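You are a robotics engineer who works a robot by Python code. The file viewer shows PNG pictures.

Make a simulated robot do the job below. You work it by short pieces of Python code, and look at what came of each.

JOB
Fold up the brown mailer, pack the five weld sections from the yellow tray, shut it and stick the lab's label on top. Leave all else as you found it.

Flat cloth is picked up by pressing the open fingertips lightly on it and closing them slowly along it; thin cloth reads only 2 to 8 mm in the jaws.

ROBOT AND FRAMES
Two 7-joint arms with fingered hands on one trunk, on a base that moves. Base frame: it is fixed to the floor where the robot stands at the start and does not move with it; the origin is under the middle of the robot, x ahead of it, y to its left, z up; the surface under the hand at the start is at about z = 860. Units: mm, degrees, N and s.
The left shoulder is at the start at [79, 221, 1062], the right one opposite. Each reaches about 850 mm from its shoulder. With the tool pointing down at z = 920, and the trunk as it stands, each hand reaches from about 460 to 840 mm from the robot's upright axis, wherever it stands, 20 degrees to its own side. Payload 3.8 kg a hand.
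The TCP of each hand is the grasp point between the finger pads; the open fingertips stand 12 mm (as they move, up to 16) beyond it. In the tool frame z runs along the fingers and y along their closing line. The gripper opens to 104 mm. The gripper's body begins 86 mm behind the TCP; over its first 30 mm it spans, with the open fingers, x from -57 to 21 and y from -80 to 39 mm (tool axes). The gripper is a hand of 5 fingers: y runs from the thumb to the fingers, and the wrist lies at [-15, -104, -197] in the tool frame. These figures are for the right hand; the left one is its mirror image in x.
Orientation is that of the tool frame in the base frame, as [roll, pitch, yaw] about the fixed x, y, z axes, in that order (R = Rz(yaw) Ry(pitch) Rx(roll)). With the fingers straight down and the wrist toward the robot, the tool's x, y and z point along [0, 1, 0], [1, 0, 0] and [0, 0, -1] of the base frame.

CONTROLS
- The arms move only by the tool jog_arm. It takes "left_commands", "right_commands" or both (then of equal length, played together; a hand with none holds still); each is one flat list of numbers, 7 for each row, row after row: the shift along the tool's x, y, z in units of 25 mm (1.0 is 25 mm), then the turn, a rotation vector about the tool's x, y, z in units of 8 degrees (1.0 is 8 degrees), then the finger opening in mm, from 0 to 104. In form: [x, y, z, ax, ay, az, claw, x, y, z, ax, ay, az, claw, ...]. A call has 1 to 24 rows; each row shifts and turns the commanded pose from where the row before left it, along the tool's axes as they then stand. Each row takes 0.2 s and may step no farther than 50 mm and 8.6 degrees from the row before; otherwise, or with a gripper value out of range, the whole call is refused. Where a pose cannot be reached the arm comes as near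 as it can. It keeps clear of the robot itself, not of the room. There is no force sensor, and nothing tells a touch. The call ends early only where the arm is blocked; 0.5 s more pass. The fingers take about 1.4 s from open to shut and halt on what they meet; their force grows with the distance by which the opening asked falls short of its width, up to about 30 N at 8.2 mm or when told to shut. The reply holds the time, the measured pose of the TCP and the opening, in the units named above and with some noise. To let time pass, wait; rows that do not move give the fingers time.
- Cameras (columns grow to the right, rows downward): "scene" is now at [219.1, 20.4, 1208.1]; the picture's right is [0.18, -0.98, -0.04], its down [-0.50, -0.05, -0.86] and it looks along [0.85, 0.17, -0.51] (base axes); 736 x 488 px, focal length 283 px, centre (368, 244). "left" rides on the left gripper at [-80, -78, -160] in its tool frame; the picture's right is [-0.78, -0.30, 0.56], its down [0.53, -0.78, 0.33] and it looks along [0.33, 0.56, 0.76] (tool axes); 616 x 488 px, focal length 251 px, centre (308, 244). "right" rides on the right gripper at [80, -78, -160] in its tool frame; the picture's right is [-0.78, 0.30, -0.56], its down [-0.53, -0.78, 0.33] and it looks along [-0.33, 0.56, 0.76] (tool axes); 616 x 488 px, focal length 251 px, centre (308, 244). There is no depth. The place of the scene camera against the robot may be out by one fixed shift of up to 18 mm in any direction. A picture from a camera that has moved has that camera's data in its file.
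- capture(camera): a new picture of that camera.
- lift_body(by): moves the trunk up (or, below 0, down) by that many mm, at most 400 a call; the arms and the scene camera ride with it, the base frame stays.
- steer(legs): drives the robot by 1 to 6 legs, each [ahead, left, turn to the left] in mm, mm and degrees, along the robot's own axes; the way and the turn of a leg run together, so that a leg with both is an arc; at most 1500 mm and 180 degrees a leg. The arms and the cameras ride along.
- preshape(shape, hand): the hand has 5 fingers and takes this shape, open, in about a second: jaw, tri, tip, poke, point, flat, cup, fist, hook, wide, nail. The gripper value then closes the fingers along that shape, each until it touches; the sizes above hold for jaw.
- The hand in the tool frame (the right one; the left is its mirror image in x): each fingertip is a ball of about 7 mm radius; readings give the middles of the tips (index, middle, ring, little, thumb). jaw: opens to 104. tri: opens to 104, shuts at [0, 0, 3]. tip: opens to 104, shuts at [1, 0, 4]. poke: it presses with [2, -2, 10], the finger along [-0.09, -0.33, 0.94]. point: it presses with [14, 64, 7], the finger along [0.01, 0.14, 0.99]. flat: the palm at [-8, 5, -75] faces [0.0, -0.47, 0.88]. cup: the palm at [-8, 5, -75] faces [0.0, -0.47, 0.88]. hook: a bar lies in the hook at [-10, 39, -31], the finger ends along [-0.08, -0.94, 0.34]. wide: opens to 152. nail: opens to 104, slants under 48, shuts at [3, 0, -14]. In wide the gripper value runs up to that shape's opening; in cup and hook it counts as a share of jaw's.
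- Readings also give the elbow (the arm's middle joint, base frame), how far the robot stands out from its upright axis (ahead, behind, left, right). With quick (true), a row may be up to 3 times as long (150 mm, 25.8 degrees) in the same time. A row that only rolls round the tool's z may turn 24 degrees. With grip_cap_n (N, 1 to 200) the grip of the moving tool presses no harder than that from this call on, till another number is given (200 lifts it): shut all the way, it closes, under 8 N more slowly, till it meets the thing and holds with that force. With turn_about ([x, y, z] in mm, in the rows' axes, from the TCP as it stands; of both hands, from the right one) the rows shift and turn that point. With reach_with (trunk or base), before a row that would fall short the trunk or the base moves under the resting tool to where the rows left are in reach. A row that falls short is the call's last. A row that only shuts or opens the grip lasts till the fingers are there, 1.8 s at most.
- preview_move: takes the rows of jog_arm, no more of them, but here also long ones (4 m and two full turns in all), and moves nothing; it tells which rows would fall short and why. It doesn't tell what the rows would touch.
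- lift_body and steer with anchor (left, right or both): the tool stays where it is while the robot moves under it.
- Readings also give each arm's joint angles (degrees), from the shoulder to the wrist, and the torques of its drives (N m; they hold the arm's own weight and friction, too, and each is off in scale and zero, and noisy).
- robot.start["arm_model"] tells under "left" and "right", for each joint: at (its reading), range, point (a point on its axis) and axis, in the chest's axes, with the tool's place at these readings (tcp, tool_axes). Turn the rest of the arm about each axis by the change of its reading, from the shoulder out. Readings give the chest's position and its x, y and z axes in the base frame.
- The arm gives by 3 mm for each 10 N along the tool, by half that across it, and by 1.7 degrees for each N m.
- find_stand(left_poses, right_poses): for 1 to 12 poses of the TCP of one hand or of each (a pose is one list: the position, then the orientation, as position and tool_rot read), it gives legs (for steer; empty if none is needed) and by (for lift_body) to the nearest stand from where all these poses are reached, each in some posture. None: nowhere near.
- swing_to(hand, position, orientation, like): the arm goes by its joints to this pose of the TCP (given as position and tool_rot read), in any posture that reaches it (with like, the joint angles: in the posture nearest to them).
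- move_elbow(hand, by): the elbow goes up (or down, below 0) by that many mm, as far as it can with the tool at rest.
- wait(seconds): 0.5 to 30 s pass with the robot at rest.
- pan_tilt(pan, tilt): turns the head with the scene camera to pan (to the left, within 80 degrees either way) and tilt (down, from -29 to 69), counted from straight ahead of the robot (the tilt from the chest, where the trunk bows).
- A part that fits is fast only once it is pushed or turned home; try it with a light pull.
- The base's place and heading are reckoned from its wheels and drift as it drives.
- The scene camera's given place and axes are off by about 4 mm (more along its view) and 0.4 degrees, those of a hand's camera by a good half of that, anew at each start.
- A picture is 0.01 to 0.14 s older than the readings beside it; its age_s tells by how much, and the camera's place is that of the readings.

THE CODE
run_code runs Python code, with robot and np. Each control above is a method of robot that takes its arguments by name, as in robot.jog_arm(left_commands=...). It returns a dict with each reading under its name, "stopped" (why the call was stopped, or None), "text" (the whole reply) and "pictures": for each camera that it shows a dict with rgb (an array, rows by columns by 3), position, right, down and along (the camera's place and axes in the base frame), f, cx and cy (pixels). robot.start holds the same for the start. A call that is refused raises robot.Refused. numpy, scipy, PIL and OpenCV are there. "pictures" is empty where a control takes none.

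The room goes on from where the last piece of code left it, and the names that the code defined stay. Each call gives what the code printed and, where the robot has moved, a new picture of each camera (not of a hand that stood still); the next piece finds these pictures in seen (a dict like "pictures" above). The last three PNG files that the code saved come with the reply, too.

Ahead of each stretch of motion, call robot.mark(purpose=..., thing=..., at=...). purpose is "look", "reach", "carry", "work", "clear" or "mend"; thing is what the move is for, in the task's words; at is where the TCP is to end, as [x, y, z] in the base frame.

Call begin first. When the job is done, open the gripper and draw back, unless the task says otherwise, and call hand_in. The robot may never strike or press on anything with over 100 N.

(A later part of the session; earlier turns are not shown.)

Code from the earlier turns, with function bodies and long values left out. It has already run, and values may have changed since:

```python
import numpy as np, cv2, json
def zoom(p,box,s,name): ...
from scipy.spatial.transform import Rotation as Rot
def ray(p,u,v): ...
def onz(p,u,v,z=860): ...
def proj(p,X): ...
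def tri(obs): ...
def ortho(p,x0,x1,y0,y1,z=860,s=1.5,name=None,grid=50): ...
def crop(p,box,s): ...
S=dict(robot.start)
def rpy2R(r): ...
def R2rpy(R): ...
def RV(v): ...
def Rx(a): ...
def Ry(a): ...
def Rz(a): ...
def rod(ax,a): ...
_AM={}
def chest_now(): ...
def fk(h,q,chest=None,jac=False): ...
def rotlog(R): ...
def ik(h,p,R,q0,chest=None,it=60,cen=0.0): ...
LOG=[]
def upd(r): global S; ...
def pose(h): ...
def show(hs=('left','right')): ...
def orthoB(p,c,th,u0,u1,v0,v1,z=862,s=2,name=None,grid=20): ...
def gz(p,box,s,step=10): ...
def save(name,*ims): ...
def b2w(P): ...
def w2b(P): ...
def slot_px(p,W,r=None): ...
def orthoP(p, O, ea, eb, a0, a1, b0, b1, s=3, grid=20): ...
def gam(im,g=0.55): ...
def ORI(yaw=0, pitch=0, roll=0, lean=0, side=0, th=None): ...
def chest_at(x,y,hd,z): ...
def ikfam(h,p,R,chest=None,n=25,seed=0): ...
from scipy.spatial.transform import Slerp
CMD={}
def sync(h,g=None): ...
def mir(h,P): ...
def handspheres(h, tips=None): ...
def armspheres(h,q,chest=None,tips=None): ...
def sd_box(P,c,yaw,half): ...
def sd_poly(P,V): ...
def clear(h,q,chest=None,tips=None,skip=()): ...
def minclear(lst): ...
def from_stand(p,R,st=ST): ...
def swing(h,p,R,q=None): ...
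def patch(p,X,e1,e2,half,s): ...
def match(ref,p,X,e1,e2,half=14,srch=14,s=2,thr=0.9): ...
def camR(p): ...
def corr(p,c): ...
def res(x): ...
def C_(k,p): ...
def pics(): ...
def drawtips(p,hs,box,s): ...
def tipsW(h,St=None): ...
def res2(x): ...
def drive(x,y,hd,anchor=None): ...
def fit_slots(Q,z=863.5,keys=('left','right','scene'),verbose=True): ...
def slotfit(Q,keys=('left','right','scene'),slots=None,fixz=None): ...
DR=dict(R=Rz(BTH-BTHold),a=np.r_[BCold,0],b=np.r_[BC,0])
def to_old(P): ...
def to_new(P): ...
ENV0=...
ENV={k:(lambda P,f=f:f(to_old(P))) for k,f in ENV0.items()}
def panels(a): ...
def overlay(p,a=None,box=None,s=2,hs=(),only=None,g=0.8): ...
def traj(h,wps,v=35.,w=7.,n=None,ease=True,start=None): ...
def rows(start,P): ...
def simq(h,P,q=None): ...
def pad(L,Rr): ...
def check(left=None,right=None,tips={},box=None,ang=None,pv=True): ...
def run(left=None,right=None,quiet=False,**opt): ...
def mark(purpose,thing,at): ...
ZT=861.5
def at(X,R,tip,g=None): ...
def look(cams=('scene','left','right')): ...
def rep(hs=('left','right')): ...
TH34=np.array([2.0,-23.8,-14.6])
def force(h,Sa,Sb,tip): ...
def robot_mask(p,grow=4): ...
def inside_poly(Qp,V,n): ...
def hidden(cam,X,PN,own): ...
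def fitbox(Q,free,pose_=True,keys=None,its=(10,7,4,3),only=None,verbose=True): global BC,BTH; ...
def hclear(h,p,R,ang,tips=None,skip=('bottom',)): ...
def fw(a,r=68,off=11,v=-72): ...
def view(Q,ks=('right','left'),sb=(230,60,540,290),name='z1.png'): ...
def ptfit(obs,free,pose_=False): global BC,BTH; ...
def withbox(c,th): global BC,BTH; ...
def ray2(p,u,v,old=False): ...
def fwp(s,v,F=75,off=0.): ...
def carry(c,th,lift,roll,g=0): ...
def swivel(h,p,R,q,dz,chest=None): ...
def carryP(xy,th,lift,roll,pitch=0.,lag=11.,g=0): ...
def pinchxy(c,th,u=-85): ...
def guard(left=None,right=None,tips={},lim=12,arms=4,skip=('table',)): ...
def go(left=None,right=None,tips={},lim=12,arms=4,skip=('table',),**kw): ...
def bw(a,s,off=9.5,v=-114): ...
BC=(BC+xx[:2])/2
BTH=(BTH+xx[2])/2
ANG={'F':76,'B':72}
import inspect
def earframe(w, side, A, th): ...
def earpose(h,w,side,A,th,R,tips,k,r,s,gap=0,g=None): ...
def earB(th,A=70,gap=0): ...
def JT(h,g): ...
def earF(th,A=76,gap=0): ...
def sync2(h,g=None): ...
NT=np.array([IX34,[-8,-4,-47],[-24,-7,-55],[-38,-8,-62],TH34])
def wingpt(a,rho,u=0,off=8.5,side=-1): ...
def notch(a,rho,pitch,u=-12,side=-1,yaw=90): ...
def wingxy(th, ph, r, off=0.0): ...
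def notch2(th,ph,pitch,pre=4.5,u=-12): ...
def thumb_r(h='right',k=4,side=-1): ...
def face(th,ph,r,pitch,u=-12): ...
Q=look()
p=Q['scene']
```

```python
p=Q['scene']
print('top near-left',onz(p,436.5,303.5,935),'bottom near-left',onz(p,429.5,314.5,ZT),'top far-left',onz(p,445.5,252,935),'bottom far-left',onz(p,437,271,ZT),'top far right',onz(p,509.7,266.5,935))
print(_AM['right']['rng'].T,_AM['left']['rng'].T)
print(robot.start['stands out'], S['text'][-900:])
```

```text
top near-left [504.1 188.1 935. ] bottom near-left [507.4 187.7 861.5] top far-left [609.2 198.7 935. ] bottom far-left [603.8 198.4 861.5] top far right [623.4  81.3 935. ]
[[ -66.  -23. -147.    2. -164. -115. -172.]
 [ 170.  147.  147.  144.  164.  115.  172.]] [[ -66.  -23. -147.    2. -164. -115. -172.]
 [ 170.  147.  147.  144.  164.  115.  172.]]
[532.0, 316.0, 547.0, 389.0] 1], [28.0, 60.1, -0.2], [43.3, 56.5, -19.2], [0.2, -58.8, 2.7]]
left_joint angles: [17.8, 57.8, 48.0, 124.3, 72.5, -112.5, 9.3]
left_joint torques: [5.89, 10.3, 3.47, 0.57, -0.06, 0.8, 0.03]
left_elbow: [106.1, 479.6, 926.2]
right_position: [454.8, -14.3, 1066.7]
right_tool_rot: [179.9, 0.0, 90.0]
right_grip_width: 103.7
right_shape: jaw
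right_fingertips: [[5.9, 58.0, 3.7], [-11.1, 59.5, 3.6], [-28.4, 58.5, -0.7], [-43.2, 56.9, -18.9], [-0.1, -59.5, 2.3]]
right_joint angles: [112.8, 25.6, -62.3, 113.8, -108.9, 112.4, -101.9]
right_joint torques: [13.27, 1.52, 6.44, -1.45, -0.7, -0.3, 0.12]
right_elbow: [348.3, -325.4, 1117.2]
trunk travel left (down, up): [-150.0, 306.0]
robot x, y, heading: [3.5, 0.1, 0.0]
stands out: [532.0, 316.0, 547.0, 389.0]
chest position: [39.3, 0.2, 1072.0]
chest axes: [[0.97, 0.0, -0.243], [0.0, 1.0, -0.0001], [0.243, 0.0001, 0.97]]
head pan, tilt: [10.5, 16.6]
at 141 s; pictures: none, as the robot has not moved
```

```python
def jawpose(F,T,u=0,side=-1,yaw=90,h='right'):
    # F, T: (y inward, z) of the finger tip and thumb tip centres -> jaw pose
    F=np.array(F,float);T=np.array(T,float); d=F-T; L=np.linalg.norm(d); g=max(0,min(104,L-15)); pitch=np.degrees(np.arctan2(d[1],d[0]))
    R=ORI(yaw,pitch); tip=JT(h,g)[0]*[0,1,1]
    return at((u,side*(122.5-F[0]),F[1]),R,tip,g)
def jawF(F,pitch,g,u=0,yaw=90,side=-1,h='right'):
    return at((u,side*(122.5-F[0]),F[1]),ORI(yaw,pitch),JT(h,g)[0]*[0,1,1],g)
def rollset(u=-3):
    return [jawF((-105,105),42,10,u),jawF(wingxy(70,20,55,8.5),45,30,u),jawF(wingxy(88,40,52,8.5),48,50,u),jawpose(wingxy(90,60,52,8.5),(-8.5,58),u),jawpose(wingxy(90,100,50,8.5),(-8.5,50),u),jawpose(wingxy(90,140,48,8.5),(-8.5,42),u),jawpose(wingxy(90,180,46,8.5),(-8.5,38),u)]
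BC0,BTH0=BC.copy(),BTH
BC=np.array([698,279.5]);BTH=-90.
RS=rollset()
def ikpath(h,q,ch0,ch1,tgt,n=8):
    # move in the chest frame from the present pose to the target
    p0,R0=fk(h,q,ch0)[:2]; a=ch0[1].T@(p0-ch0[0]); A=ch0[1].T@R0; b=ch1[1].T@(tgt[0]-ch1[0]); B=ch1[1].T@tgt[1]
    sl=Slerp([0,1],Rot.from_matrix([A,B]))
    for t in np.linspace(0,1,n+1)[1:]:
        q,e,an,pts=ik(h,ch1[0]+ch1[1]@(a+(b-a)*t),ch1[1]@sl(t).as_matrix(),q,ch1)
    return q,e,pts
ch0=chest_now()
for base in [(60,270,-15,1298),(100,270,-15,1298),(80,250,-8,1298),(100,240,0,1298),(60,270,-15,1200),(120,220,5,1298)]:
    ch=chest_at(*base); print(base)
    for sd in (0,20):
        tg=(b2w([-79.5,10,52]),ORI(-8,5,side=sd))
        q,e,pts=ikpath('left',np.array(S['left_joint angles']),ch0,ch,tg); print('  L side',sd,'e %.1f'%e,q.round(),'elb',pts[3].round(),clear('left',q,ch,JT('left',0),skip=('table','card','label','printer')))
    q=np.array(S['right_joint angles']); c=ch0
    for i,w in enumerate(RS):
        q,e,pts=ikpath('right',q,c,ch,w); c=ch
        if i in(0,3,6): print('  R',i,'e %.1f'%e,q.round(),'elb',pts[3].round(),{k:v[0] for k,v in clear('right',q,ch,JT('right',w[2]),skip=('wall',)).items()})
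BC,BTH=BC0,BTH0
```

```text
(60, 270, -15, 1298)
  L side 0 e 18.1 [  70.   15.  -26.    6.   72.  -83. -105.] elb [ 412.  471. 1218.] {'wall': (163, 'upper')}
  L side 20 e 0.0 [ 43.  26. -21.  55.  72. -72. -97.] elb [ 352.  546. 1117.] {'wall': (115, 'upper')}
  R 0 e 0.0 [ -0.   8. -60. 109. -63. -50.  66.] elb [  19.   35. 1004.] {'table': 83, 'printer': 71, 'label': 76, 'card': 322}
  R 3 e 0.0 [ 17.  -2. -55.  81. -71. -40.  83.] elb [ 115.   64. 1021.] {'table': 53, 'printer': 63, 'label': 75, 'card': 282}
  R 6 e 0.0 [ 38. -19. -38.  59.  -4. -74.  29.] elb [ 217.  118. 1094.] {'table': 28, 'printer': 29, 'label': 52, 'card': 275}
(100, 270, -15, 1298)
  L side 0 e 0.0 [ 51.  23. -22.  40.  73. -86. -90.] elb [ 416.  522. 1143.] {'wall': (144, 'upper')}
  L side 20 e 0.0 [ 33.  31. -19.  70.  73. -71. -90.] elb [ 360.  576. 1095.] {'wall': (86, 'upper')}
  R 0 e 0.0 [ -5.  12. -62. 114. -67. -52.  67.] elb [  29.   25. 1006.] {'table': 83, 'printer': 71, 'label': 76, 'card': 322}
  R 3 e 0.0 [ 11.   1. -56.  89. -72. -42.  81.] elb [ 123.   53. 1012.] {'table': 53, 'printer': 63, 'label': 75, 'card': 282}
  R 6 e 0.0 [ 29. -16. -41.  73.  -6. -80.  29.] elb [ 224.  111. 1065.] {'table': 28, 'printer': 29, 'label': 52, 'card': 275}
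(80, 250, -8, 1298)
  L side 0 e 22.0 [  70.   11.  -33.    8.   77.  -83. -105.] elb [ 405.  466. 1213.] {'wall': (176, 'upper')}
  L side 20 e 0.0 [ 46.  21. -24.  52.  71. -73. -99.] elb [ 349.  530. 1121.] {'wall': (130, 'upper')}
  R 0 e 0.0 [ -3.   9. -60. 112. -68. -57.  69.] elb [  50.    8. 1005.] {'table': 83, 'printer': 71, 'label': 76, 'card': 322}
  R 3 e 0.0 [ 13.   1. -54.  87. -72. -46.  82.] elb [ 140.   35. 1014.] {'table': 53, 'printer': 63, 'label': 75, 'card': 282}
  R 6 e 0.0 [ 31. -15. -36.  71.  -8. -80.  31.] elb [ 230.  100. 1067.] {'table': 28, 'printer': 29, 'label': 52, 'card': 275}
(100, 240, 0, 1298)
  L side 0 e 30.0 [  70.    4.  -40.    9.   81.  -82. -105.] elb [ 394.  463. 1213.] {'wall': (181, 'upper')}
  L side 20 e 0.0 [  51.   13.  -28.   46.   70.  -74. -103.] elb [ 348.  515. 1130.] {'wall': (145, 'upper')}
  R 0 e 0.0 [ -7.  12. -59. 115. -73. -63.  72.] elb [  84.  -16. 1007.] {'table': 83, 'printer': 71, 'label': 76, 'card': 322}
  R 3 e 0.0 [  8.   6. -52.  95. -73. -53.  82.] elb [ 168.   10. 1009.] {'table': 53, 'printer': 63, 'label': 75, 'card': 282}
  R 6 e 0.0 [ 24. -10. -32.  83. -11. -85.  33.] elb [ 245.   85. 1044.] {'table': 28, 'printer': 29, 'label': 52, 'card': 275}
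(60, 270, -15, 1200)
  L side 0 e 0.0 [ 63.  26. -20.  47.  74. -95. -81.] elb [ 416.  526. 1070.] {'wall': (140, 'upper')}
  L side 20 e 0.0 [ 46.  33. -17.  76.  73. -81. -82.] elb [ 369.  575. 1022.] {'wall': (87, 'upper')}
  R 0 e 0.0 [  9.   7. -64. 125. -54. -64.  49.] elb [ 61.  34. 903.] {'table': 83, 'printer': 71, 'label': 76, 'card': 322}
  R 3 e 0.0 [ 22.  -1. -55. 100. -54. -49.  60.] elb [139.  52. 919.] {'table': 53, 'printer': 63, 'label': 75, 'card': 282}
  R 6 e 0.0 [ 42. -22. -36.  76.  -7. -92.  26.] elb [240. 123. 993.] {'table': 28, 'printer': 29, 'label': 52, 'card': 275}
(120, 220, 5, 1298)
  L side 0 e 30.5 [  70.    1.  -40.    8.   79.  -84. -106.] elb [ 395.  451. 1214.] {'wall': (201, 'upper')}
  L side 20 e 0.0 [  51.   11.  -29.   46.   70.  -75. -104.] elb [ 347.  503. 1130.] {'wall': (157, 'upper')}
  R 0 e 0.0 [ -9.  11. -61. 115. -78. -69.  74.] elb [ 116.  -32. 1008.] {'table': 83, 'printer': 71, 'label': 76, 'card': 322}
  R 3 e 0.0 [  6.   7. -52.  97. -75. -58.  83.] elb [ 194.   -9. 1007.] {'table': 53, 'printer': 63, 'label': 75, 'card': 282}
  R 6 e 0.0 [ 19. -10. -31.  89. -15. -87.  35.] elb [ 256.   74. 1033.] {'table': 28, 'printer': 29, 'label': 52, 'card': 275}
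at 141 s; pictures: none, as the robot has not moved
```

```python
W=[face(66,20,54,32),face(50,12,64,28),face(44,10,98,22)]
W.append(at((-5,-292,178),ORI(92,14),(0,0,0),34))
W[2]=(W[2][0]+Rz(BTH)@np.array([0,-6,-3]),W[2][1],34)
P=traj('right',W,v=26,w=6)
check(right=P,tips={'right':NT},pv=True)
for i,(p,R,g) in enumerate(P): print(i,w2b(p+R@TH34),hclear('right',p,R,dict(ANG,Sr=45,Ir=10),NT))
```

```text
right 10 rows; ikerr 0.0 margin [ 80.  37.  93.   2. 148.  32. 128.] q end [ 16.  29. -50. 142.   4. -83.  36.] elbow [ 413. -103. 1046.]
    {'table': (115, 'thumb', 3), 'printer': (84, 'fore', 0), 'label': (77, 'fore', 0), 'card': (145, 'upper', 0), 'wall': (305, 'f0', 0)}
    arms apart (60, 'cam', 'f0', 0)
    preview: every row is in reach | right fingertips at the last pose, as now bent (base frame): [[568.0, 307.0, 1059.0], [550.0, 276.0, 1084.0], [556.0, 260.0, 1091.0], [562.0, 250.0, 1098.0], [533.0, 276.0, 1048.0]]
0 [ -13.1 -130.9  134. ] {}
1 [ -12.3 -155.7  133.4] {}
2 [ -11.9 -179.7  130.6] {'Ir': (20, 'thumb')}
3 [ -12. -203.  121.] {'Ir': (-2, 'thumb')}
4 [ -12.1 -226.9  121.2] {'Ir': (-4, 'thumb')}
5 [ -12.1 -250.9  130. ] {'Ir': (18, 'thumb')}
6 [ -11.  -272.2  141. ] {'Ir': (25, 'f0')}
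7 [  -9.4 -292.2  156.3] {}
8 [  -7.4 -310.4  175.5] {}
9 [  -6.1 -318.7  186.4] {}
at 141 s; pictures: scene
```

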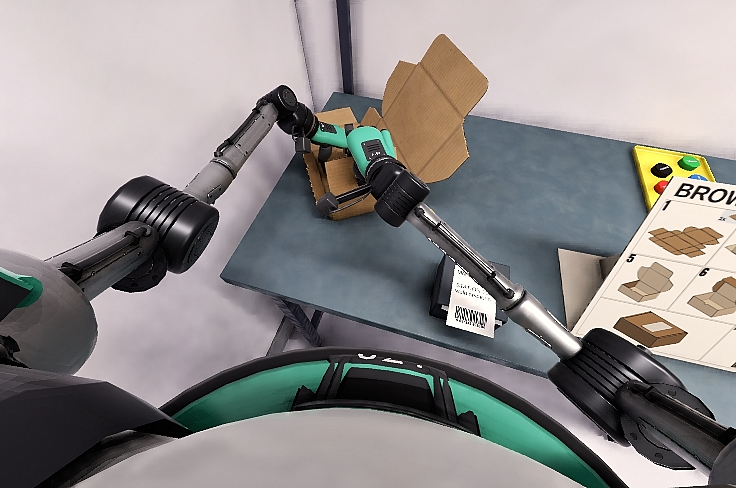

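```python
W[-1]=at((-8,-270,150),ORI(88,14),(0,0,0),34)
P=traj('right',W,v=26,w=6)
check(right=P,tips={'right':NT},pv=False)
mark('clear','right side wall of the mailer',P[-1][0])
go(right=P,tips={'right':NT})
ANG.update(Sr=45,Ir=8,eFr=74,eBr=72,F=69)
Q=look(); fitbox(Q,['Sr','Ir','F','B']); view(Q,sb=(280,100,480,280))
```

```text
right 9 rows; ikerr 0.0 margin [ 80.  37.  93.   8. 148.  35. 128.] q end [ 15.  26. -52. 136.  -3. -80.  38.] elbow [ 406.  -87. 1037.]
    {'table': (114, 'thumb', 4), 'printer': (84, 'fore', 0), 'label': (77, 'fore', 0), 'card': (145, 'upper', 0), 'wall': (305, 'f0', 0)}
    arms apart (60, 'cam', 'f0', 0)
L box [-26.2  17.8  13.3] err [ 1.5  3.1 11.7] [ 0.8  2.  11. ] rot [ 0.2  0.4 -0. ] g 40.9 q [ 47.  14. -26.  45.  60. -65. -62.] elb [ 398.  542. 1122.]
    tips [ 1.3 14.  10. ] [-0.6 31.   9.9] [-0.3 48.1 14. ] [ 0.3 62.8 26. ] [-53.9  15.6  10.1] tq [6.95, 0.14, -0.46, 0.15, -0.39, 0.19, -0.12]
R box [  -7.9 -270.4  149.7] err [ 0.4 -0.   0.1] [-0.2 -0.8 -0.8] rot [-0.1  0.2  0.2] g 33.6 q [ 15.  26. -52. 136.  -2. -80.  39.] elb [ 408.  -90. 1040.]
    tips [  -9.8 -250.6  168.9] [   0.4 -284.4  194. ] [  16.9 -291.8  201.4] [  27.3 -294.7  207.9] [ -11.  -298.2  157.1] tq [7.61, 0.03, 3.03, 5.74, -0.51, 0.55, 0.08]
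t 143.6 chest [207.4, 201.2, 1298.4]
fit [783.4 476.4] -50.61 {'F': 69.7, 'B': 57.4, 'L': -0.9, 'eBr': 72, 'eFr': 74, 'K': -0.0, 'Sr': 39.3, 'Ir': 13.5} n {'scene': 202, 'left': 70, 'right': 170} med 0.5 {'Sr': 30, 'Ir': 30, 'F': 57, 'B': 0}
at 144 s; pictures: scene, right, z1.png, z2.png
```

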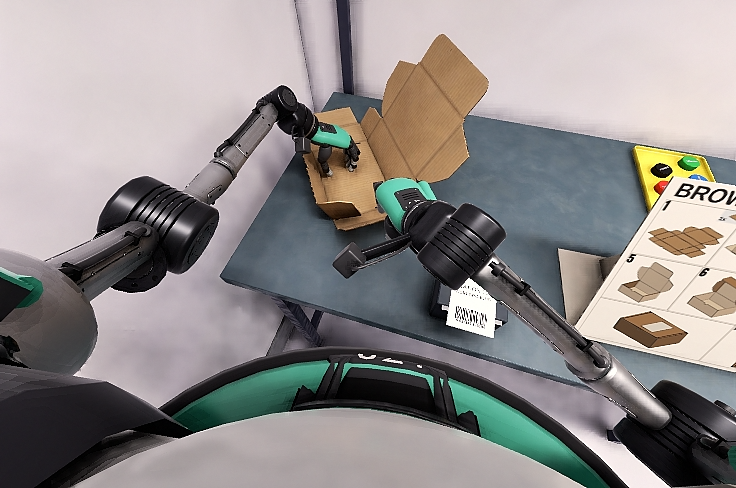

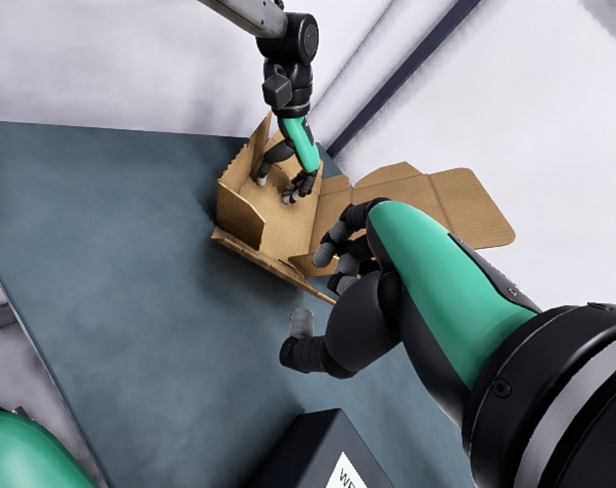

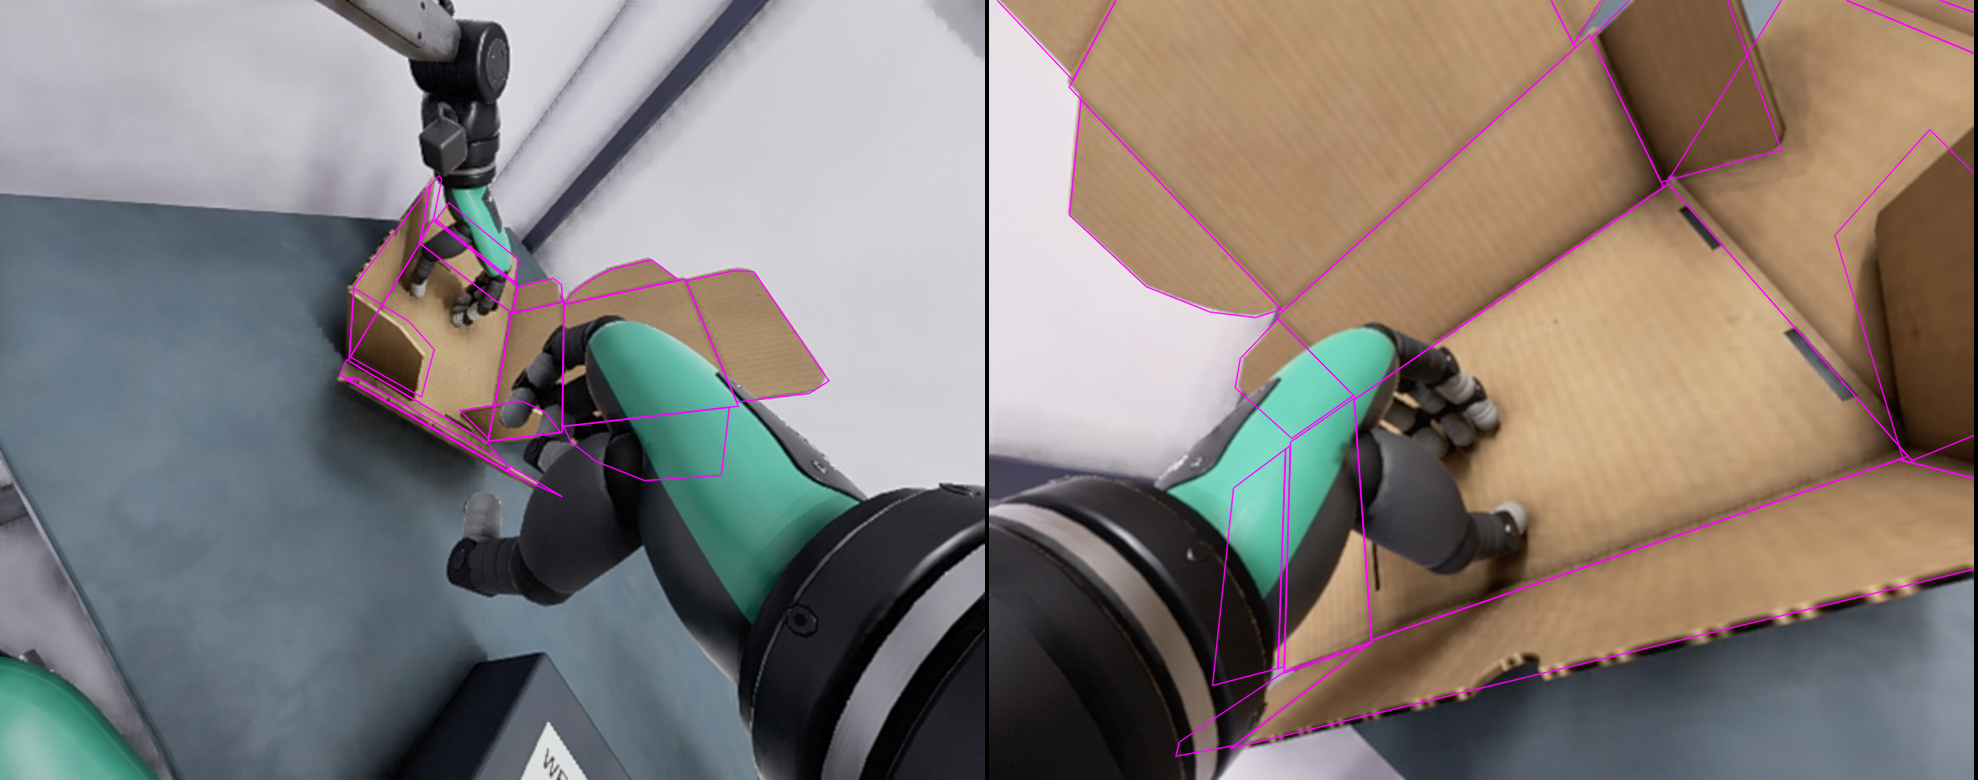

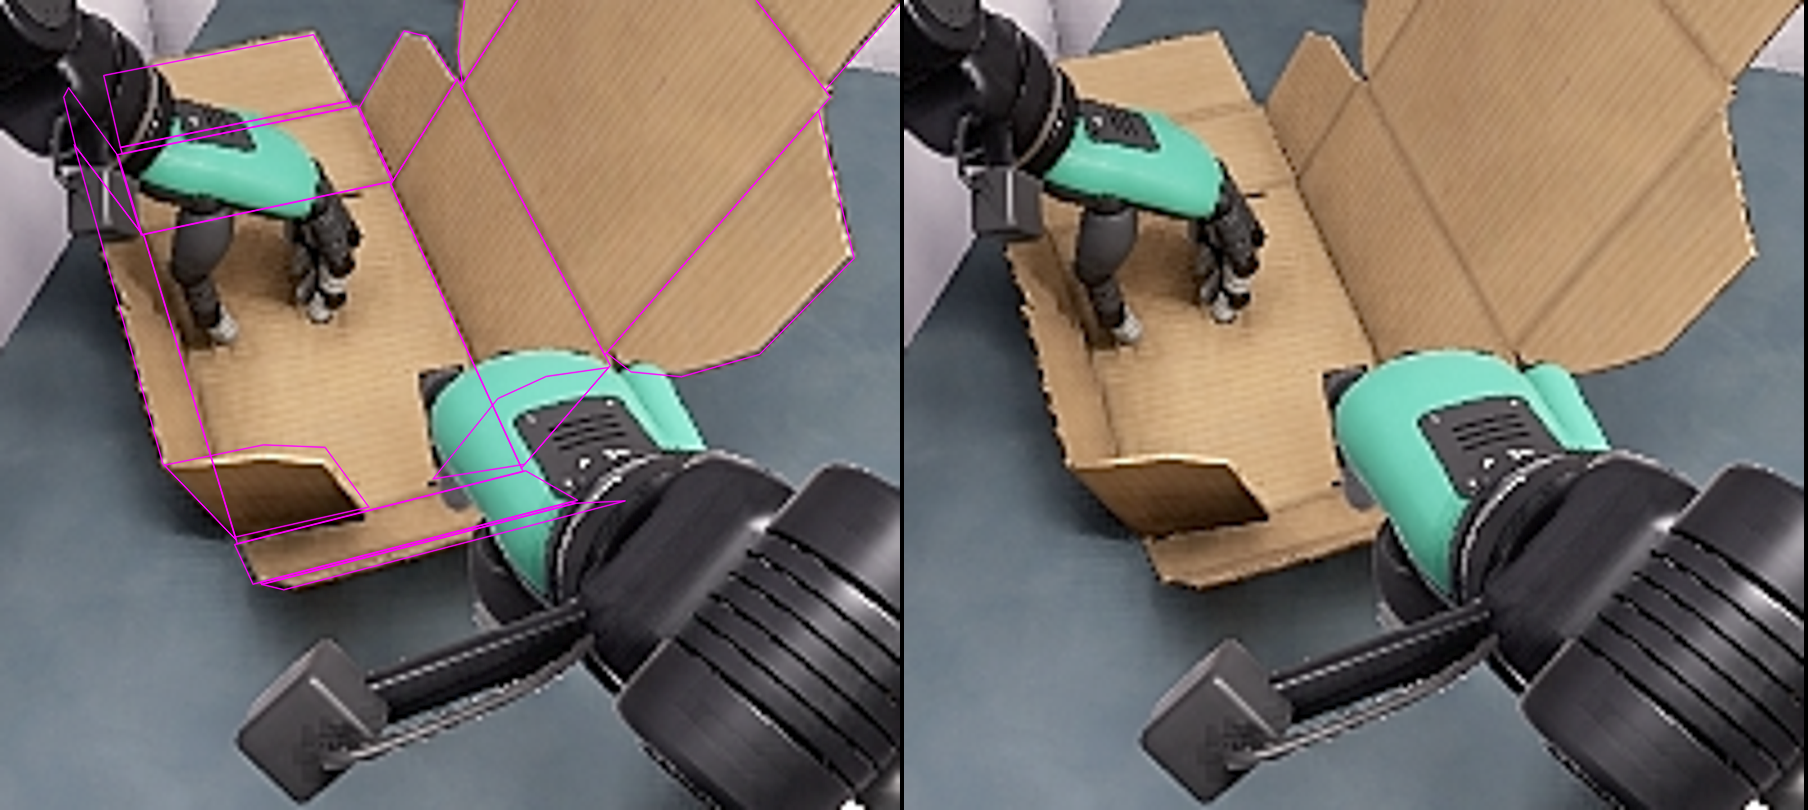

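```python
ANG.update(eFr=65,eBr=70)
def fwall(A,s,v): return (-79.5-s*np.cos(np.radians(A)),v,1.5+s*np.sin(np.radians(A)))
def fpinch(A,s=49,v=30,g=None,side=20,yaw=-8): return (b2w(fwall(A,s,v)),ORI(yaw,0,lean=90-A,side=side),g)
pL,RL,gL=CMD['left']
W=[(b2w([-30,19,45]),ORI(4,2),40),(b2w([-55,20,104]),ORI(0,0,lean=9,side=9),40),fpinch(70,100,14,40),fpinch(70,75,22,40),fpinch(70,49,30,40)]
P=traj('left',W,v=30,w=7)
check(left=P,tips={'left':JT('left',40),'right':NT},box=True)
for i,(p,R,g) in enumerate(P): print(i,w2b(p),hclear('left',p,R,ANG,JT('left',40)))
```

```text
left 9 rows; ikerr 0.0 margin [ 88.  38. 122.  44.  85.  45.  82.] q end [ 26.  26. -11.  70.  79. -59. -90.] elbow [ 295.  580. 1071.]
    {'table': (7, 'f1', 0), 'printer': (307, 'cam', 0), 'label': (331, 'cam', 0), 'card': (498, 'f0', 0), 'wall': (22, 'wrist', 6)}
    arms apart (145, 'upper', 'cam', 0)
    box left {'bottom': (5, 'f1', 0), 'F': (14, 'thumb', 4)}
    preview: every row is in reach | left fingertips at the last pose, as now bent (base frame): [[757.0, 544.0, 911.0], [769.0, 554.0, 917.0], [780.0, 563.0, 927.0], [786.0, 570.0, 943.0], [733.0, 592.0, 898.0]]
0 [-26.4  15.5  16.5] {'F': (21, 'thumb')}
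1 [-29.9  19.   44.7] {}
2 [-38.   20.5  78. ] {}
3 [-51.4  20.1 102.7] {}
4 [-74.4  18.6 103.1] {'F': (14, 'thumb')}
5 [-105.3   15.1   99.4] {'F': (22, 'thumb')}
6 [-111.6   16.    88.8] {'F': (20, 'f0')}
7 [-101.    25.8   60.5] {'F': (19, 'f0')}
8 [-96.3  30.   47.5] {'F': (19, 'f0')}
at 144 s; pictures: scene
```

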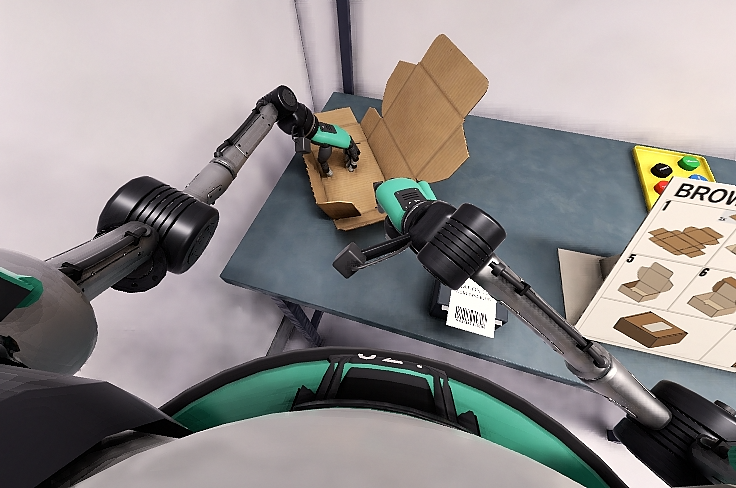

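```python
def fpinch(A,s=49,v=30,g=None,side=28,yaw=-8,dl=-6): return (b2w(fwall(A,s,v)),ORI(yaw,0,lean=90-A+dl,side=side),g)
W=[(b2w([-30,19,45]),ORI(4,2,side=4),40),(b2w([-55,16,102]),ORI(0,0,lean=6,side=16),40),fpinch(70,96,10,40),fpinch(70,72,18,40),fpinch(70,47,26,40)]
P=traj('left',W,v=30,w=7)
check(left=P,tips={'left':JT('left',40),'right':NT},box=True,pv=False)
mark('reach','front wall of the mailer',P[-1][0])
go(left=P,tips={'left':JT('left',40),'right':NT},lim=35,quiet=True)
rep(('left',))
Q=look(); fitbox(Q,['Sr','Ir','F','B']); view(Q,sb=None)
```

```text
left 9 rows; ikerr 0.0 margin [ 85.  38. 122.  46.  94.  48.  89.] q end [ 22.  30. -17.  80.  70. -50. -83.] elbow [ 274.  589. 1069.]
    {'table': (7, 'f0', 0), 'printer': (304, 'cam', 0), 'label': (327, 'cam', 0), 'card': (497, 'f0', 0), 'wall': (48, 'upper', 5)}
    arms apart (147, 'upper', 'cam', 0)
    box left {'bottom': (4, 'f0', 0), 'F': (15, 'thumb', 4)}
L box [-97.1  25.9  45.8] err [-1.7 -0.2  0. ] [-1.4 -0.1  0.2] rot [-0.1  0.2  0.1] g 39.7 q [ 22.  30. -16.  81.  70. -51. -82.] elb [ 272.  591. 1068.]
    tips [-70.   19.   44.5] [-70.2  34.1  52.5] [-69.   46.9  64.5] [-69.3  54.   82.1] [-123.7   30.6   38.4] tq [12.26, 3.82, 3.77, 5.76, 0.5, 0.8, 0.1]
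t 145.9 chest [210.6, 202.4, 1298.7]
fit [783.4 476.5] -50.63 {'F': 68.6, 'B': 57.7, 'L': -0.9, 'eBr': 70, 'eFr': 65, 'K': -0.0, 'Sr': 39.1, 'Ir': 13.4} n {'scene': 218, 'left': 84, 'right': 161} med 0.71 {'Sr': 37, 'Ir': 29, 'F': 32, 'B': 0}
at 146 s; pictures: scene, left, z1.png
```

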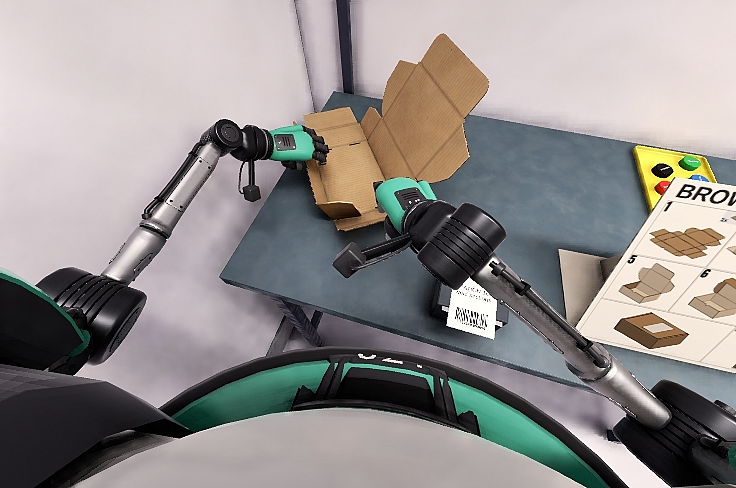

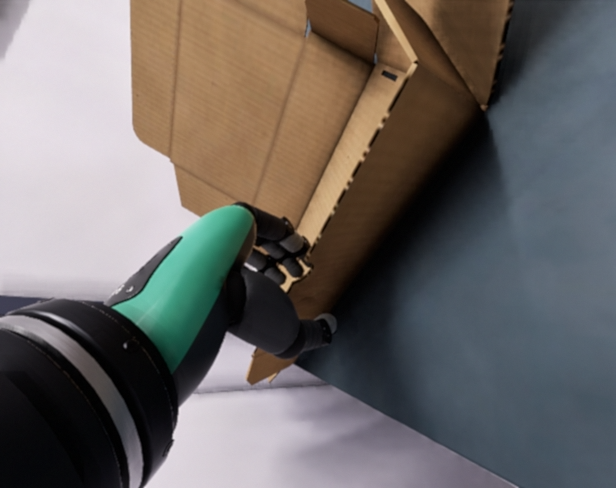

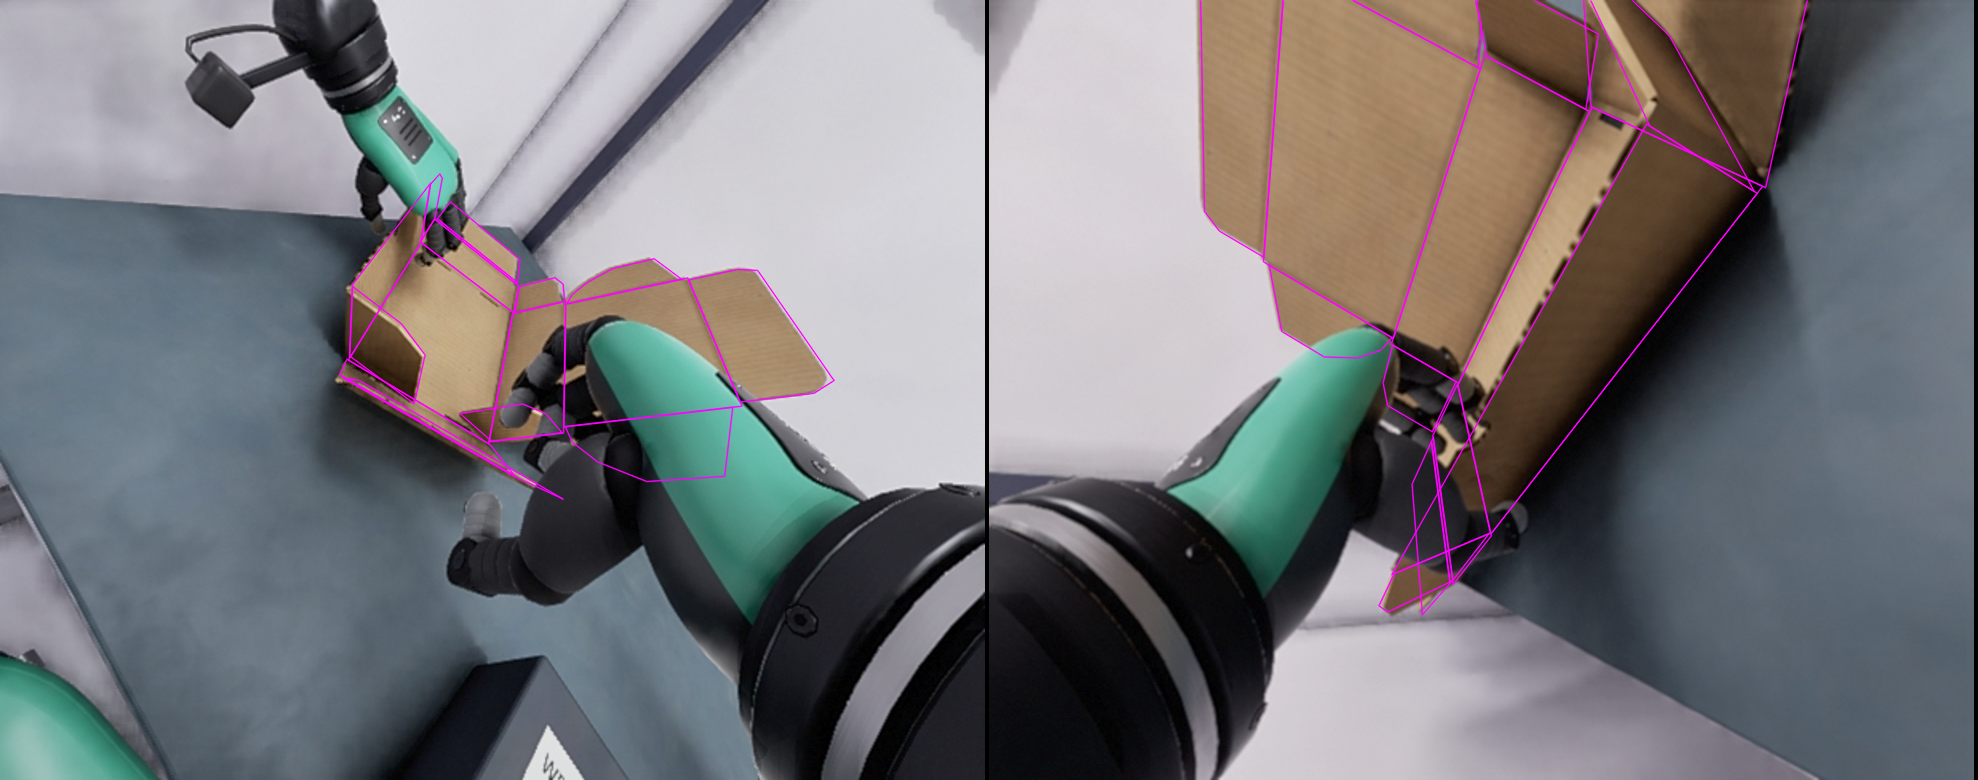

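```python
p,R,g=CMD['left']; mark('reach','front wall of the mailer',p)
run(left=[(p,R,0.)],quiet=True,grip_cap_n=200); rep(('left',))
Q=look(); fitbox(Q,['Sr','Ir','F','B']); view(Q,sb=None)
PR_C=np.array([562.3,132.4,897.]); 
def prn(P): return sd_box(P,(561.5,134.5,898),5.8,(53,59,37))
def boxpts(a=None):
    X=[];N=[]
    for nm,V in panels(a or ANG).items():
        for A,B in zip(V,np.roll(V,-1,0)):
            for t in np.linspace(0,1,12): X.append(A+(B-A)*t); N.append(nm)
    return np.array(X),N
x0,y0,h0=S['robot x, y, heading']; X,N=boxpts(); Xw=b2w(X); Xr=(Xw-[x0,y0,0])@Rz(h0)
AS={h:armspheres(h,np.array(S[h+'_joint angles'])) for h in('left','right')}
for tg in [(115,280,-6),(115,290,-6),(120,285,-4)]:
    print(tg)
    for t in (.25,.5,.75,1):
        b=np.array([x0,y0,h0])*(1-t)+np.array(tg)*t; Y=Xr@Rz(b[2]).T+[b[0],b[1],0]; d=prn(Y)
        o={}
        for h in AS:
            C=((AS[h][0]-[x0,y0,0])@Rz(h0))@Rz(b[2]).T+[b[0],b[1],0]
            for k in('printer','label','card','wall'): o[k]=min(o.get(k,1e9),round((ENV[k](C)-AS[h][1]).min()))
        print('  ',t,round(d.min()),N[d.argmin()],'wall',round(ENV['wall'](Y).min()),o,'centre',(((np.r_[BC,0]-[x0,y0,0])@Rz(h0))@Rz(b[2]).T+[b[0],b[1],0]).round(),round(BTH+b[2]-h0))
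```

```text
L box [-97.1  26.1  46.2] err [-1.7 -0.2 -0.2] [-1.3  0.6  1.3] rot [ 0.   0.  -0.1] g 0.1 q [ 22.  30. -16.  81.  70. -51. -83.] elb [ 274.  591. 1071.]
    tips [-91.1  23.1  39.6] [-93.3  35.8  49.3] [-97.3  49.8  59.1] [-97.1  57.3  77.4] [-104.    26.9   43.1] tq [11.42, 4.76, 4.18, 4.52, 0.18, 0.56, 0.09]
t 148.4 chest [210.8, 202.1, 1298.7]
fit [780.3 478.2] -50.24 {'F': 70.9, 'B': 57.5, 'L': -0.9, 'eBr': 70, 'eFr': 65, 'K': -0.0, 'Sr': 36.8, 'Ir': 21.5} n {'scene': 193, 'left': 93, 'right': 162} med 0.71 {'Sr': 32, 'Ir': 11, 'F': 29, 'B': 0}
(115, 280, -6)
   0.25 73 Ir wall 97 {'printer': 116, 'label': 129, 'card': 217, 'wall': 52} centre [772. 447.   0.] -55
   0.5 48 Ir wall 148 {'printer': 110, 'label': 122, 'card': 267, 'wall': 43} centre [760. 414.   0.] -60
   0.75 28 Ir wall 202 {'printer': 107, 'label': 116, 'card': 302, 'wall': 36} centre [744. 380.   0.] -65
   1 11 Sr wall 256 {'printer': 112, 'label': 113, 'card': 307, 'wall': 32} centre [722. 345.   0.] -70
(115, 290, -6)
   0.25 75 Ir wall 95 {'printer': 118, 'label': 131, 'card': 217, 'wall': 50} centre [772. 449.   0.] -55
   0.5 52 Ir wall 143 {'printer': 114, 'label': 126, 'card': 267, 'wall': 38} centre [760. 419.   0.] -60
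   0.75 36 Ir wall 194 {'printer': 112, 'label': 122, 'card': 309, 'wall': 28} centre [744. 387.   0.] -65
   1 20 Dr wall 246 {'printer': 117, 'label': 120, 'card': 315, 'wall': 22} centre [722. 355.   0.] -70
(120, 285, -4)
   0.25 77 Ir wall 89 {'printer': 119, 'label': 132, 'card': 214, 'wall': 50} centre [772. 453.   0.] -55
   0.5 58 Ir wall 132 {'printer': 116, 'label': 129, 'card': 260, 'wall': 38} centre [760. 427.   0.] -59
   0.75 43 Ir wall 176 {'printer': 114, 'label': 125, 'card': 307, 'wall': 28} centre [744. 399.   0.] -64
   1 27 Dr wall 222 {'printer': 119, 'label': 123, 'card': 318, 'wall': 21} centre [725. 371.   0.] -68
at 148 s; pictures: scene, left, z1.png
```

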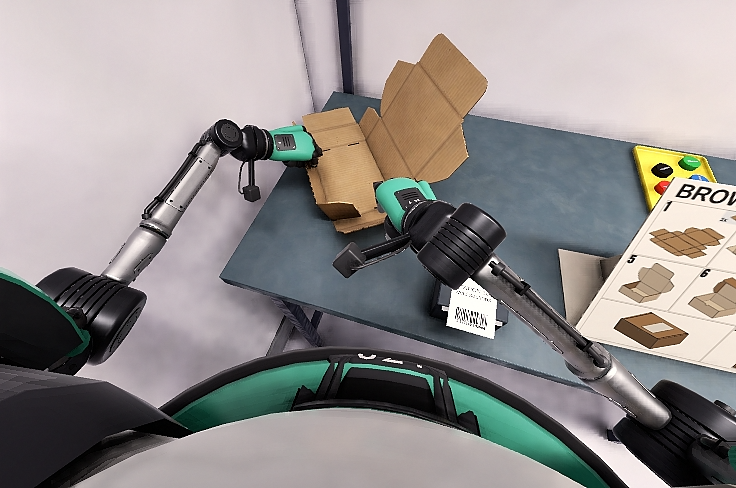

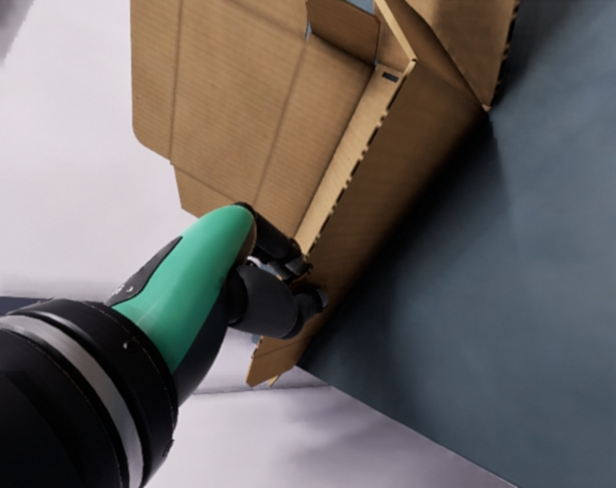

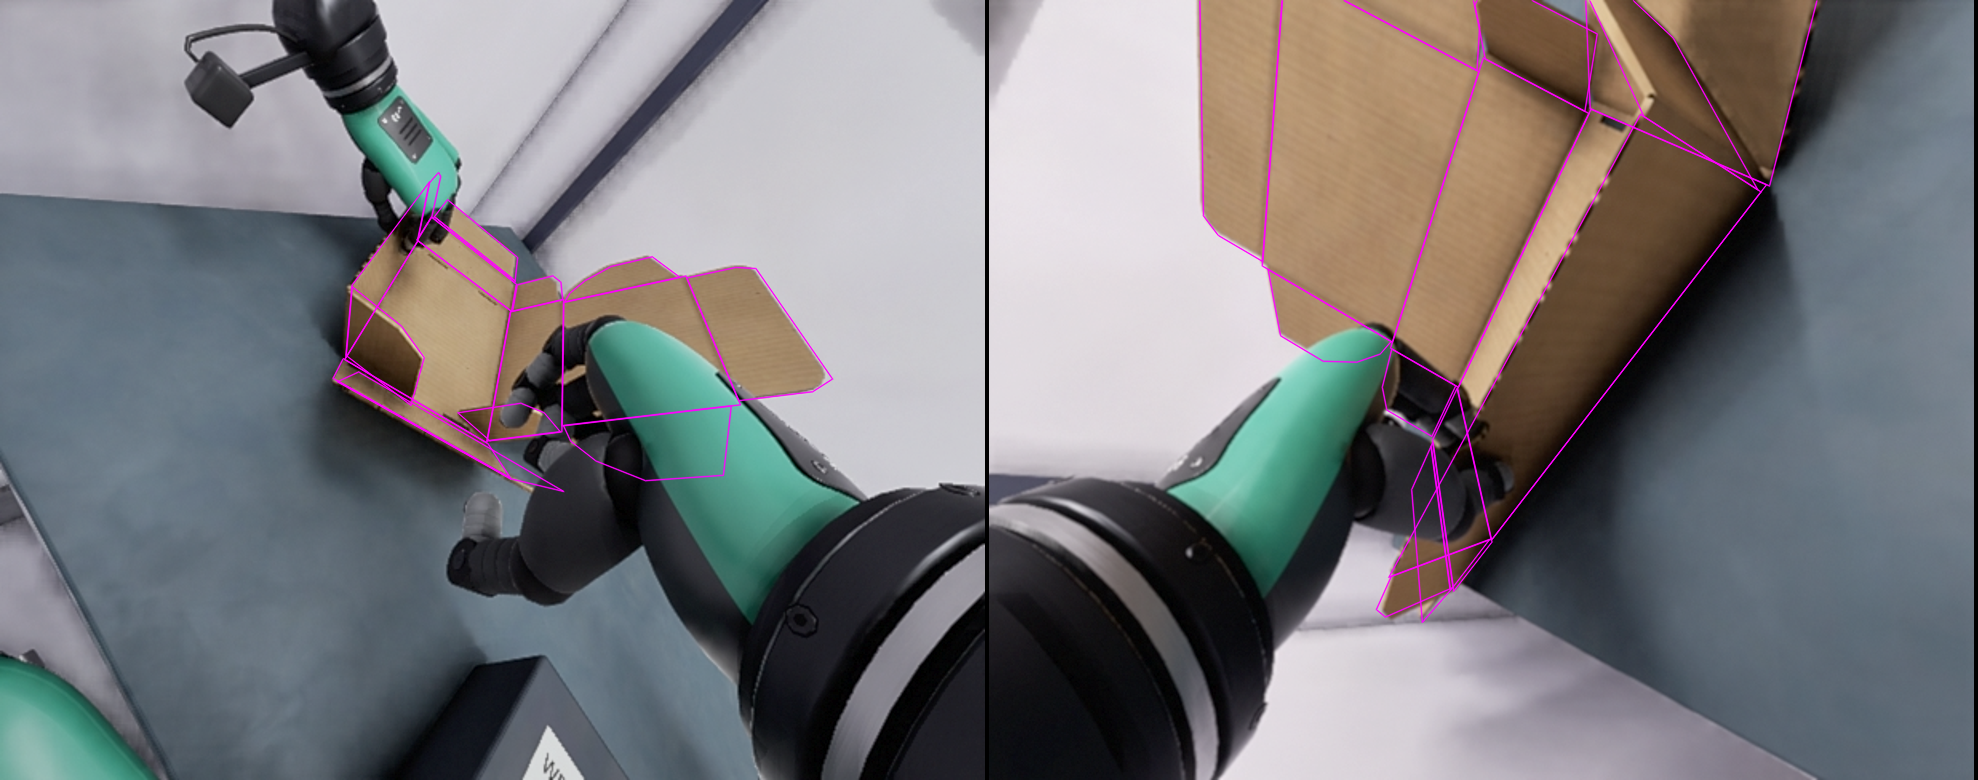

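```python
ANG.update(Sr=39,Ir=13.5,F=70); BC=np.array([782.3,477.]); BTH=-50.4
X,N=boxpts(); Xr=(b2w(X)-[x0,y0,0])@Rz(h0)
GL=(w2b(CMD['left'][0]),Rz(BTH).T@CMD['left'][1])   # left hand in the box frame
res=[]
for bx in(100,120,140):
  for by in(240,255,270):
    for bh in(-6,-3,0,3):
        tg=(bx,by,bh); dp=1e9; dw=1e9
        for t in (.5,.75,1):
            b=np.array([x0,y0,h0])*(1-t)+np.array(tg)*t; Y=Xr@Rz(b[2]).T+[b[0],b[1],0]; dp=min(dp,prn(Y).min())
            C=((AS['left'][0]-[x0,y0,0])@Rz(h0))@Rz(b[2]).T+[b[0],b[1],0]; dw=min(dw,(ENV['wall'](C)-AS['left'][1]).min())
        if dp>18 and dw>36: res.append(tg); print(tg,round(dp),round(dw))
BC0,BTH0=BC.copy(),BTH; BC=np.array([696,279.5]);BTH=-90.
RS=rollset(); ch0=chest_now()
for tg in res[:6]:
    ch=chest_at(*tg,1298); print(tg)
    q,e,pts=ikpath('left',np.array(S['left_joint angles']),ch0,ch,fpinch(90,47,26,dl=0)); print('  L e %.1f'%e,q.round(),'elb',pts[3].round())
    q=np.array(S['right_joint angles']); c=ch0
    for i,w in enumerate(RS):
        q,e,pts=ikpath('right',q,c,ch,w); c=ch
        if i in(0,): print('  R',i,'e %.1f'%e,q.round(),'elb',pts[3].round(),{k:v[0] for k,v in clear('right',q,ch,JT('right',w[2]),skip=('wall',)).items()})
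BC,BTH=BC0,BTH0
```

```text
(100, 240, 3) 22 44
(100, 255, 0) 18 37
(120, 240, 3) 36 45
(120, 255, 0) 30 38
(140, 240, 3) 36 47
(140, 255, 0) 28 40
(100, 240, 3)
  L e 0.0 [  50.   12.  -34.   49.   67.  -64. -103.] elb [ 332.  518. 1125.]
  R 0 e 0.0 [  2.  18. -67. 116. -68. -75.  77.] elb [ 144.  -44. 1012.] {'table': 83, 'printer': 72, 'label': 77, 'card': 323}
(100, 255, 0)
  L e 0.0 [ 47.  15. -33.  55.  66. -64. -99.] elb [ 335.  536. 1115.]
  R 0 e 0.0 [  2.  20. -67. 117. -67. -72.  76.] elb [ 127.  -38. 1013.] {'table': 83, 'printer': 72, 'label': 77, 'card': 323}
(120, 240, 3)
  L e 0.0 [ 45.  15. -34.  59.  66. -65. -98.] elb [ 334.  534. 1109.]
  R 0 e 0.0 [  1.  19. -69. 118. -70. -77.  77.] elb [ 155.  -48. 1012.] {'table': 83, 'printer': 72, 'label': 77, 'card': 323}
(120, 255, 0)
  L e 0.0 [ 43.  18. -33.  63.  65. -65. -95.] elb [ 339.  551. 1102.]
  R 0 e 0.0 [  0.  20. -69. 119. -69. -74.  77.] elb [ 138.  -42. 1014.] {'table': 83, 'printer': 72, 'label': 77, 'card': 323}
(140, 240, 3)
  L e 0.0 [ 41.  18. -34.  67.  65. -66. -95.] elb [ 338.  547. 1097.]
  R 0 e 0.0 [ -1.  19. -71. 119. -73. -78.  78.] elb [ 167.  -51. 1012.] {'table': 83, 'printer': 72, 'label': 77, 'card': 323}
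(140, 255, 0)
  L e 0.0 [ 39.  21. -33.  71.  64. -65. -91.] elb [ 343.  564. 1091.]
  R 0 e 0.0 [ -2.  21. -71. 120. -72. -75.  77.] elb [ 149.  -46. 1015.] {'table': 83, 'printer': 72, 'label': 77, 'card': 323}
at 148 s; pictures: none, as the robot has not moved
```

```python
def drive_with_box(x,y,hd):
    global BC,BTH
    x0,y0,h0=S['robot x, y, heading']; rel=(np.r_[BC,0]-[x0,y0,0])@Rz(h0)
    r=drive(x,y,hd); x1,y1,h1=S['robot x, y, heading']
    BC=(Rz(h1)@rel+[x1,y1,0])[:2]; BTH=BTH+h1-h0; print(r['stopped'],S['robot x, y, heading'],BC,BTH)
mark('carry','the mailer',[670,480,908])
drive_with_box(114,253,0.)
rep()
Q=look(); fitbox(Q,['Sr','Ir','F','B']); view(Q,sb=(280,60,520,270))
```

```text
None [112.6, 256.0, 0.2] [711.1 384.1] -64.3
L box [-90.2  27.7  47.4] err [0. 0. 0.] [-0.6 -0.8  0.4] rot [0. 0. 0.] g 0.1 q [ 22.  30. -16.  81.  70. -51. -82.] elb [ 247.  614. 1069.]
    tips [-83.8  24.4  41. ] [-87.1  38.3  50.2] [-91.9  50.8  60.9] [-90.1  58.9  78.6] [-96.2  28.   42.4] tq [10.11, 4.07, 2.55, 4.23, 0.33, 0.18, 0.1]
R box [  -0.9 -269.4  148.6] err [0. 0. 0.] [-0.6  0.1  0.7] rot [0. 0. 0.] g 33.6 q [ 15.  26. -52. 136.  -2. -80.  39.] elb [ 214.  -75. 1040.]
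    tips [  -2.7 -249.5  167.8] [   7.5 -283.3  193. ] [  24.  -290.8  200.4] [  34.4 -293.7  206.8] [  -4.  -297.1  156.1] tq [7.29, 0.34, 2.85, 5.52, -0.44, 0.74, 0.06]
t 149.9 chest [92.6, 250.5, 1299.2]
fit [707.4 376.7] -60.17 {'F': 71.7, 'B': 57.3, 'L': -0.9, 'eBr': 70, 'eFr': 65, 'K': -0.0, 'Sr': 43.6, 'Ir': 15.8} n {'scene': 31, 'left': 33, 'right': 26} med 0.55 {'Sr': 0, 'Ir': 3, 'F': 4, 'B': 0}
at 150 s; pictures: scene, right, left, z1.png, z2.png
```

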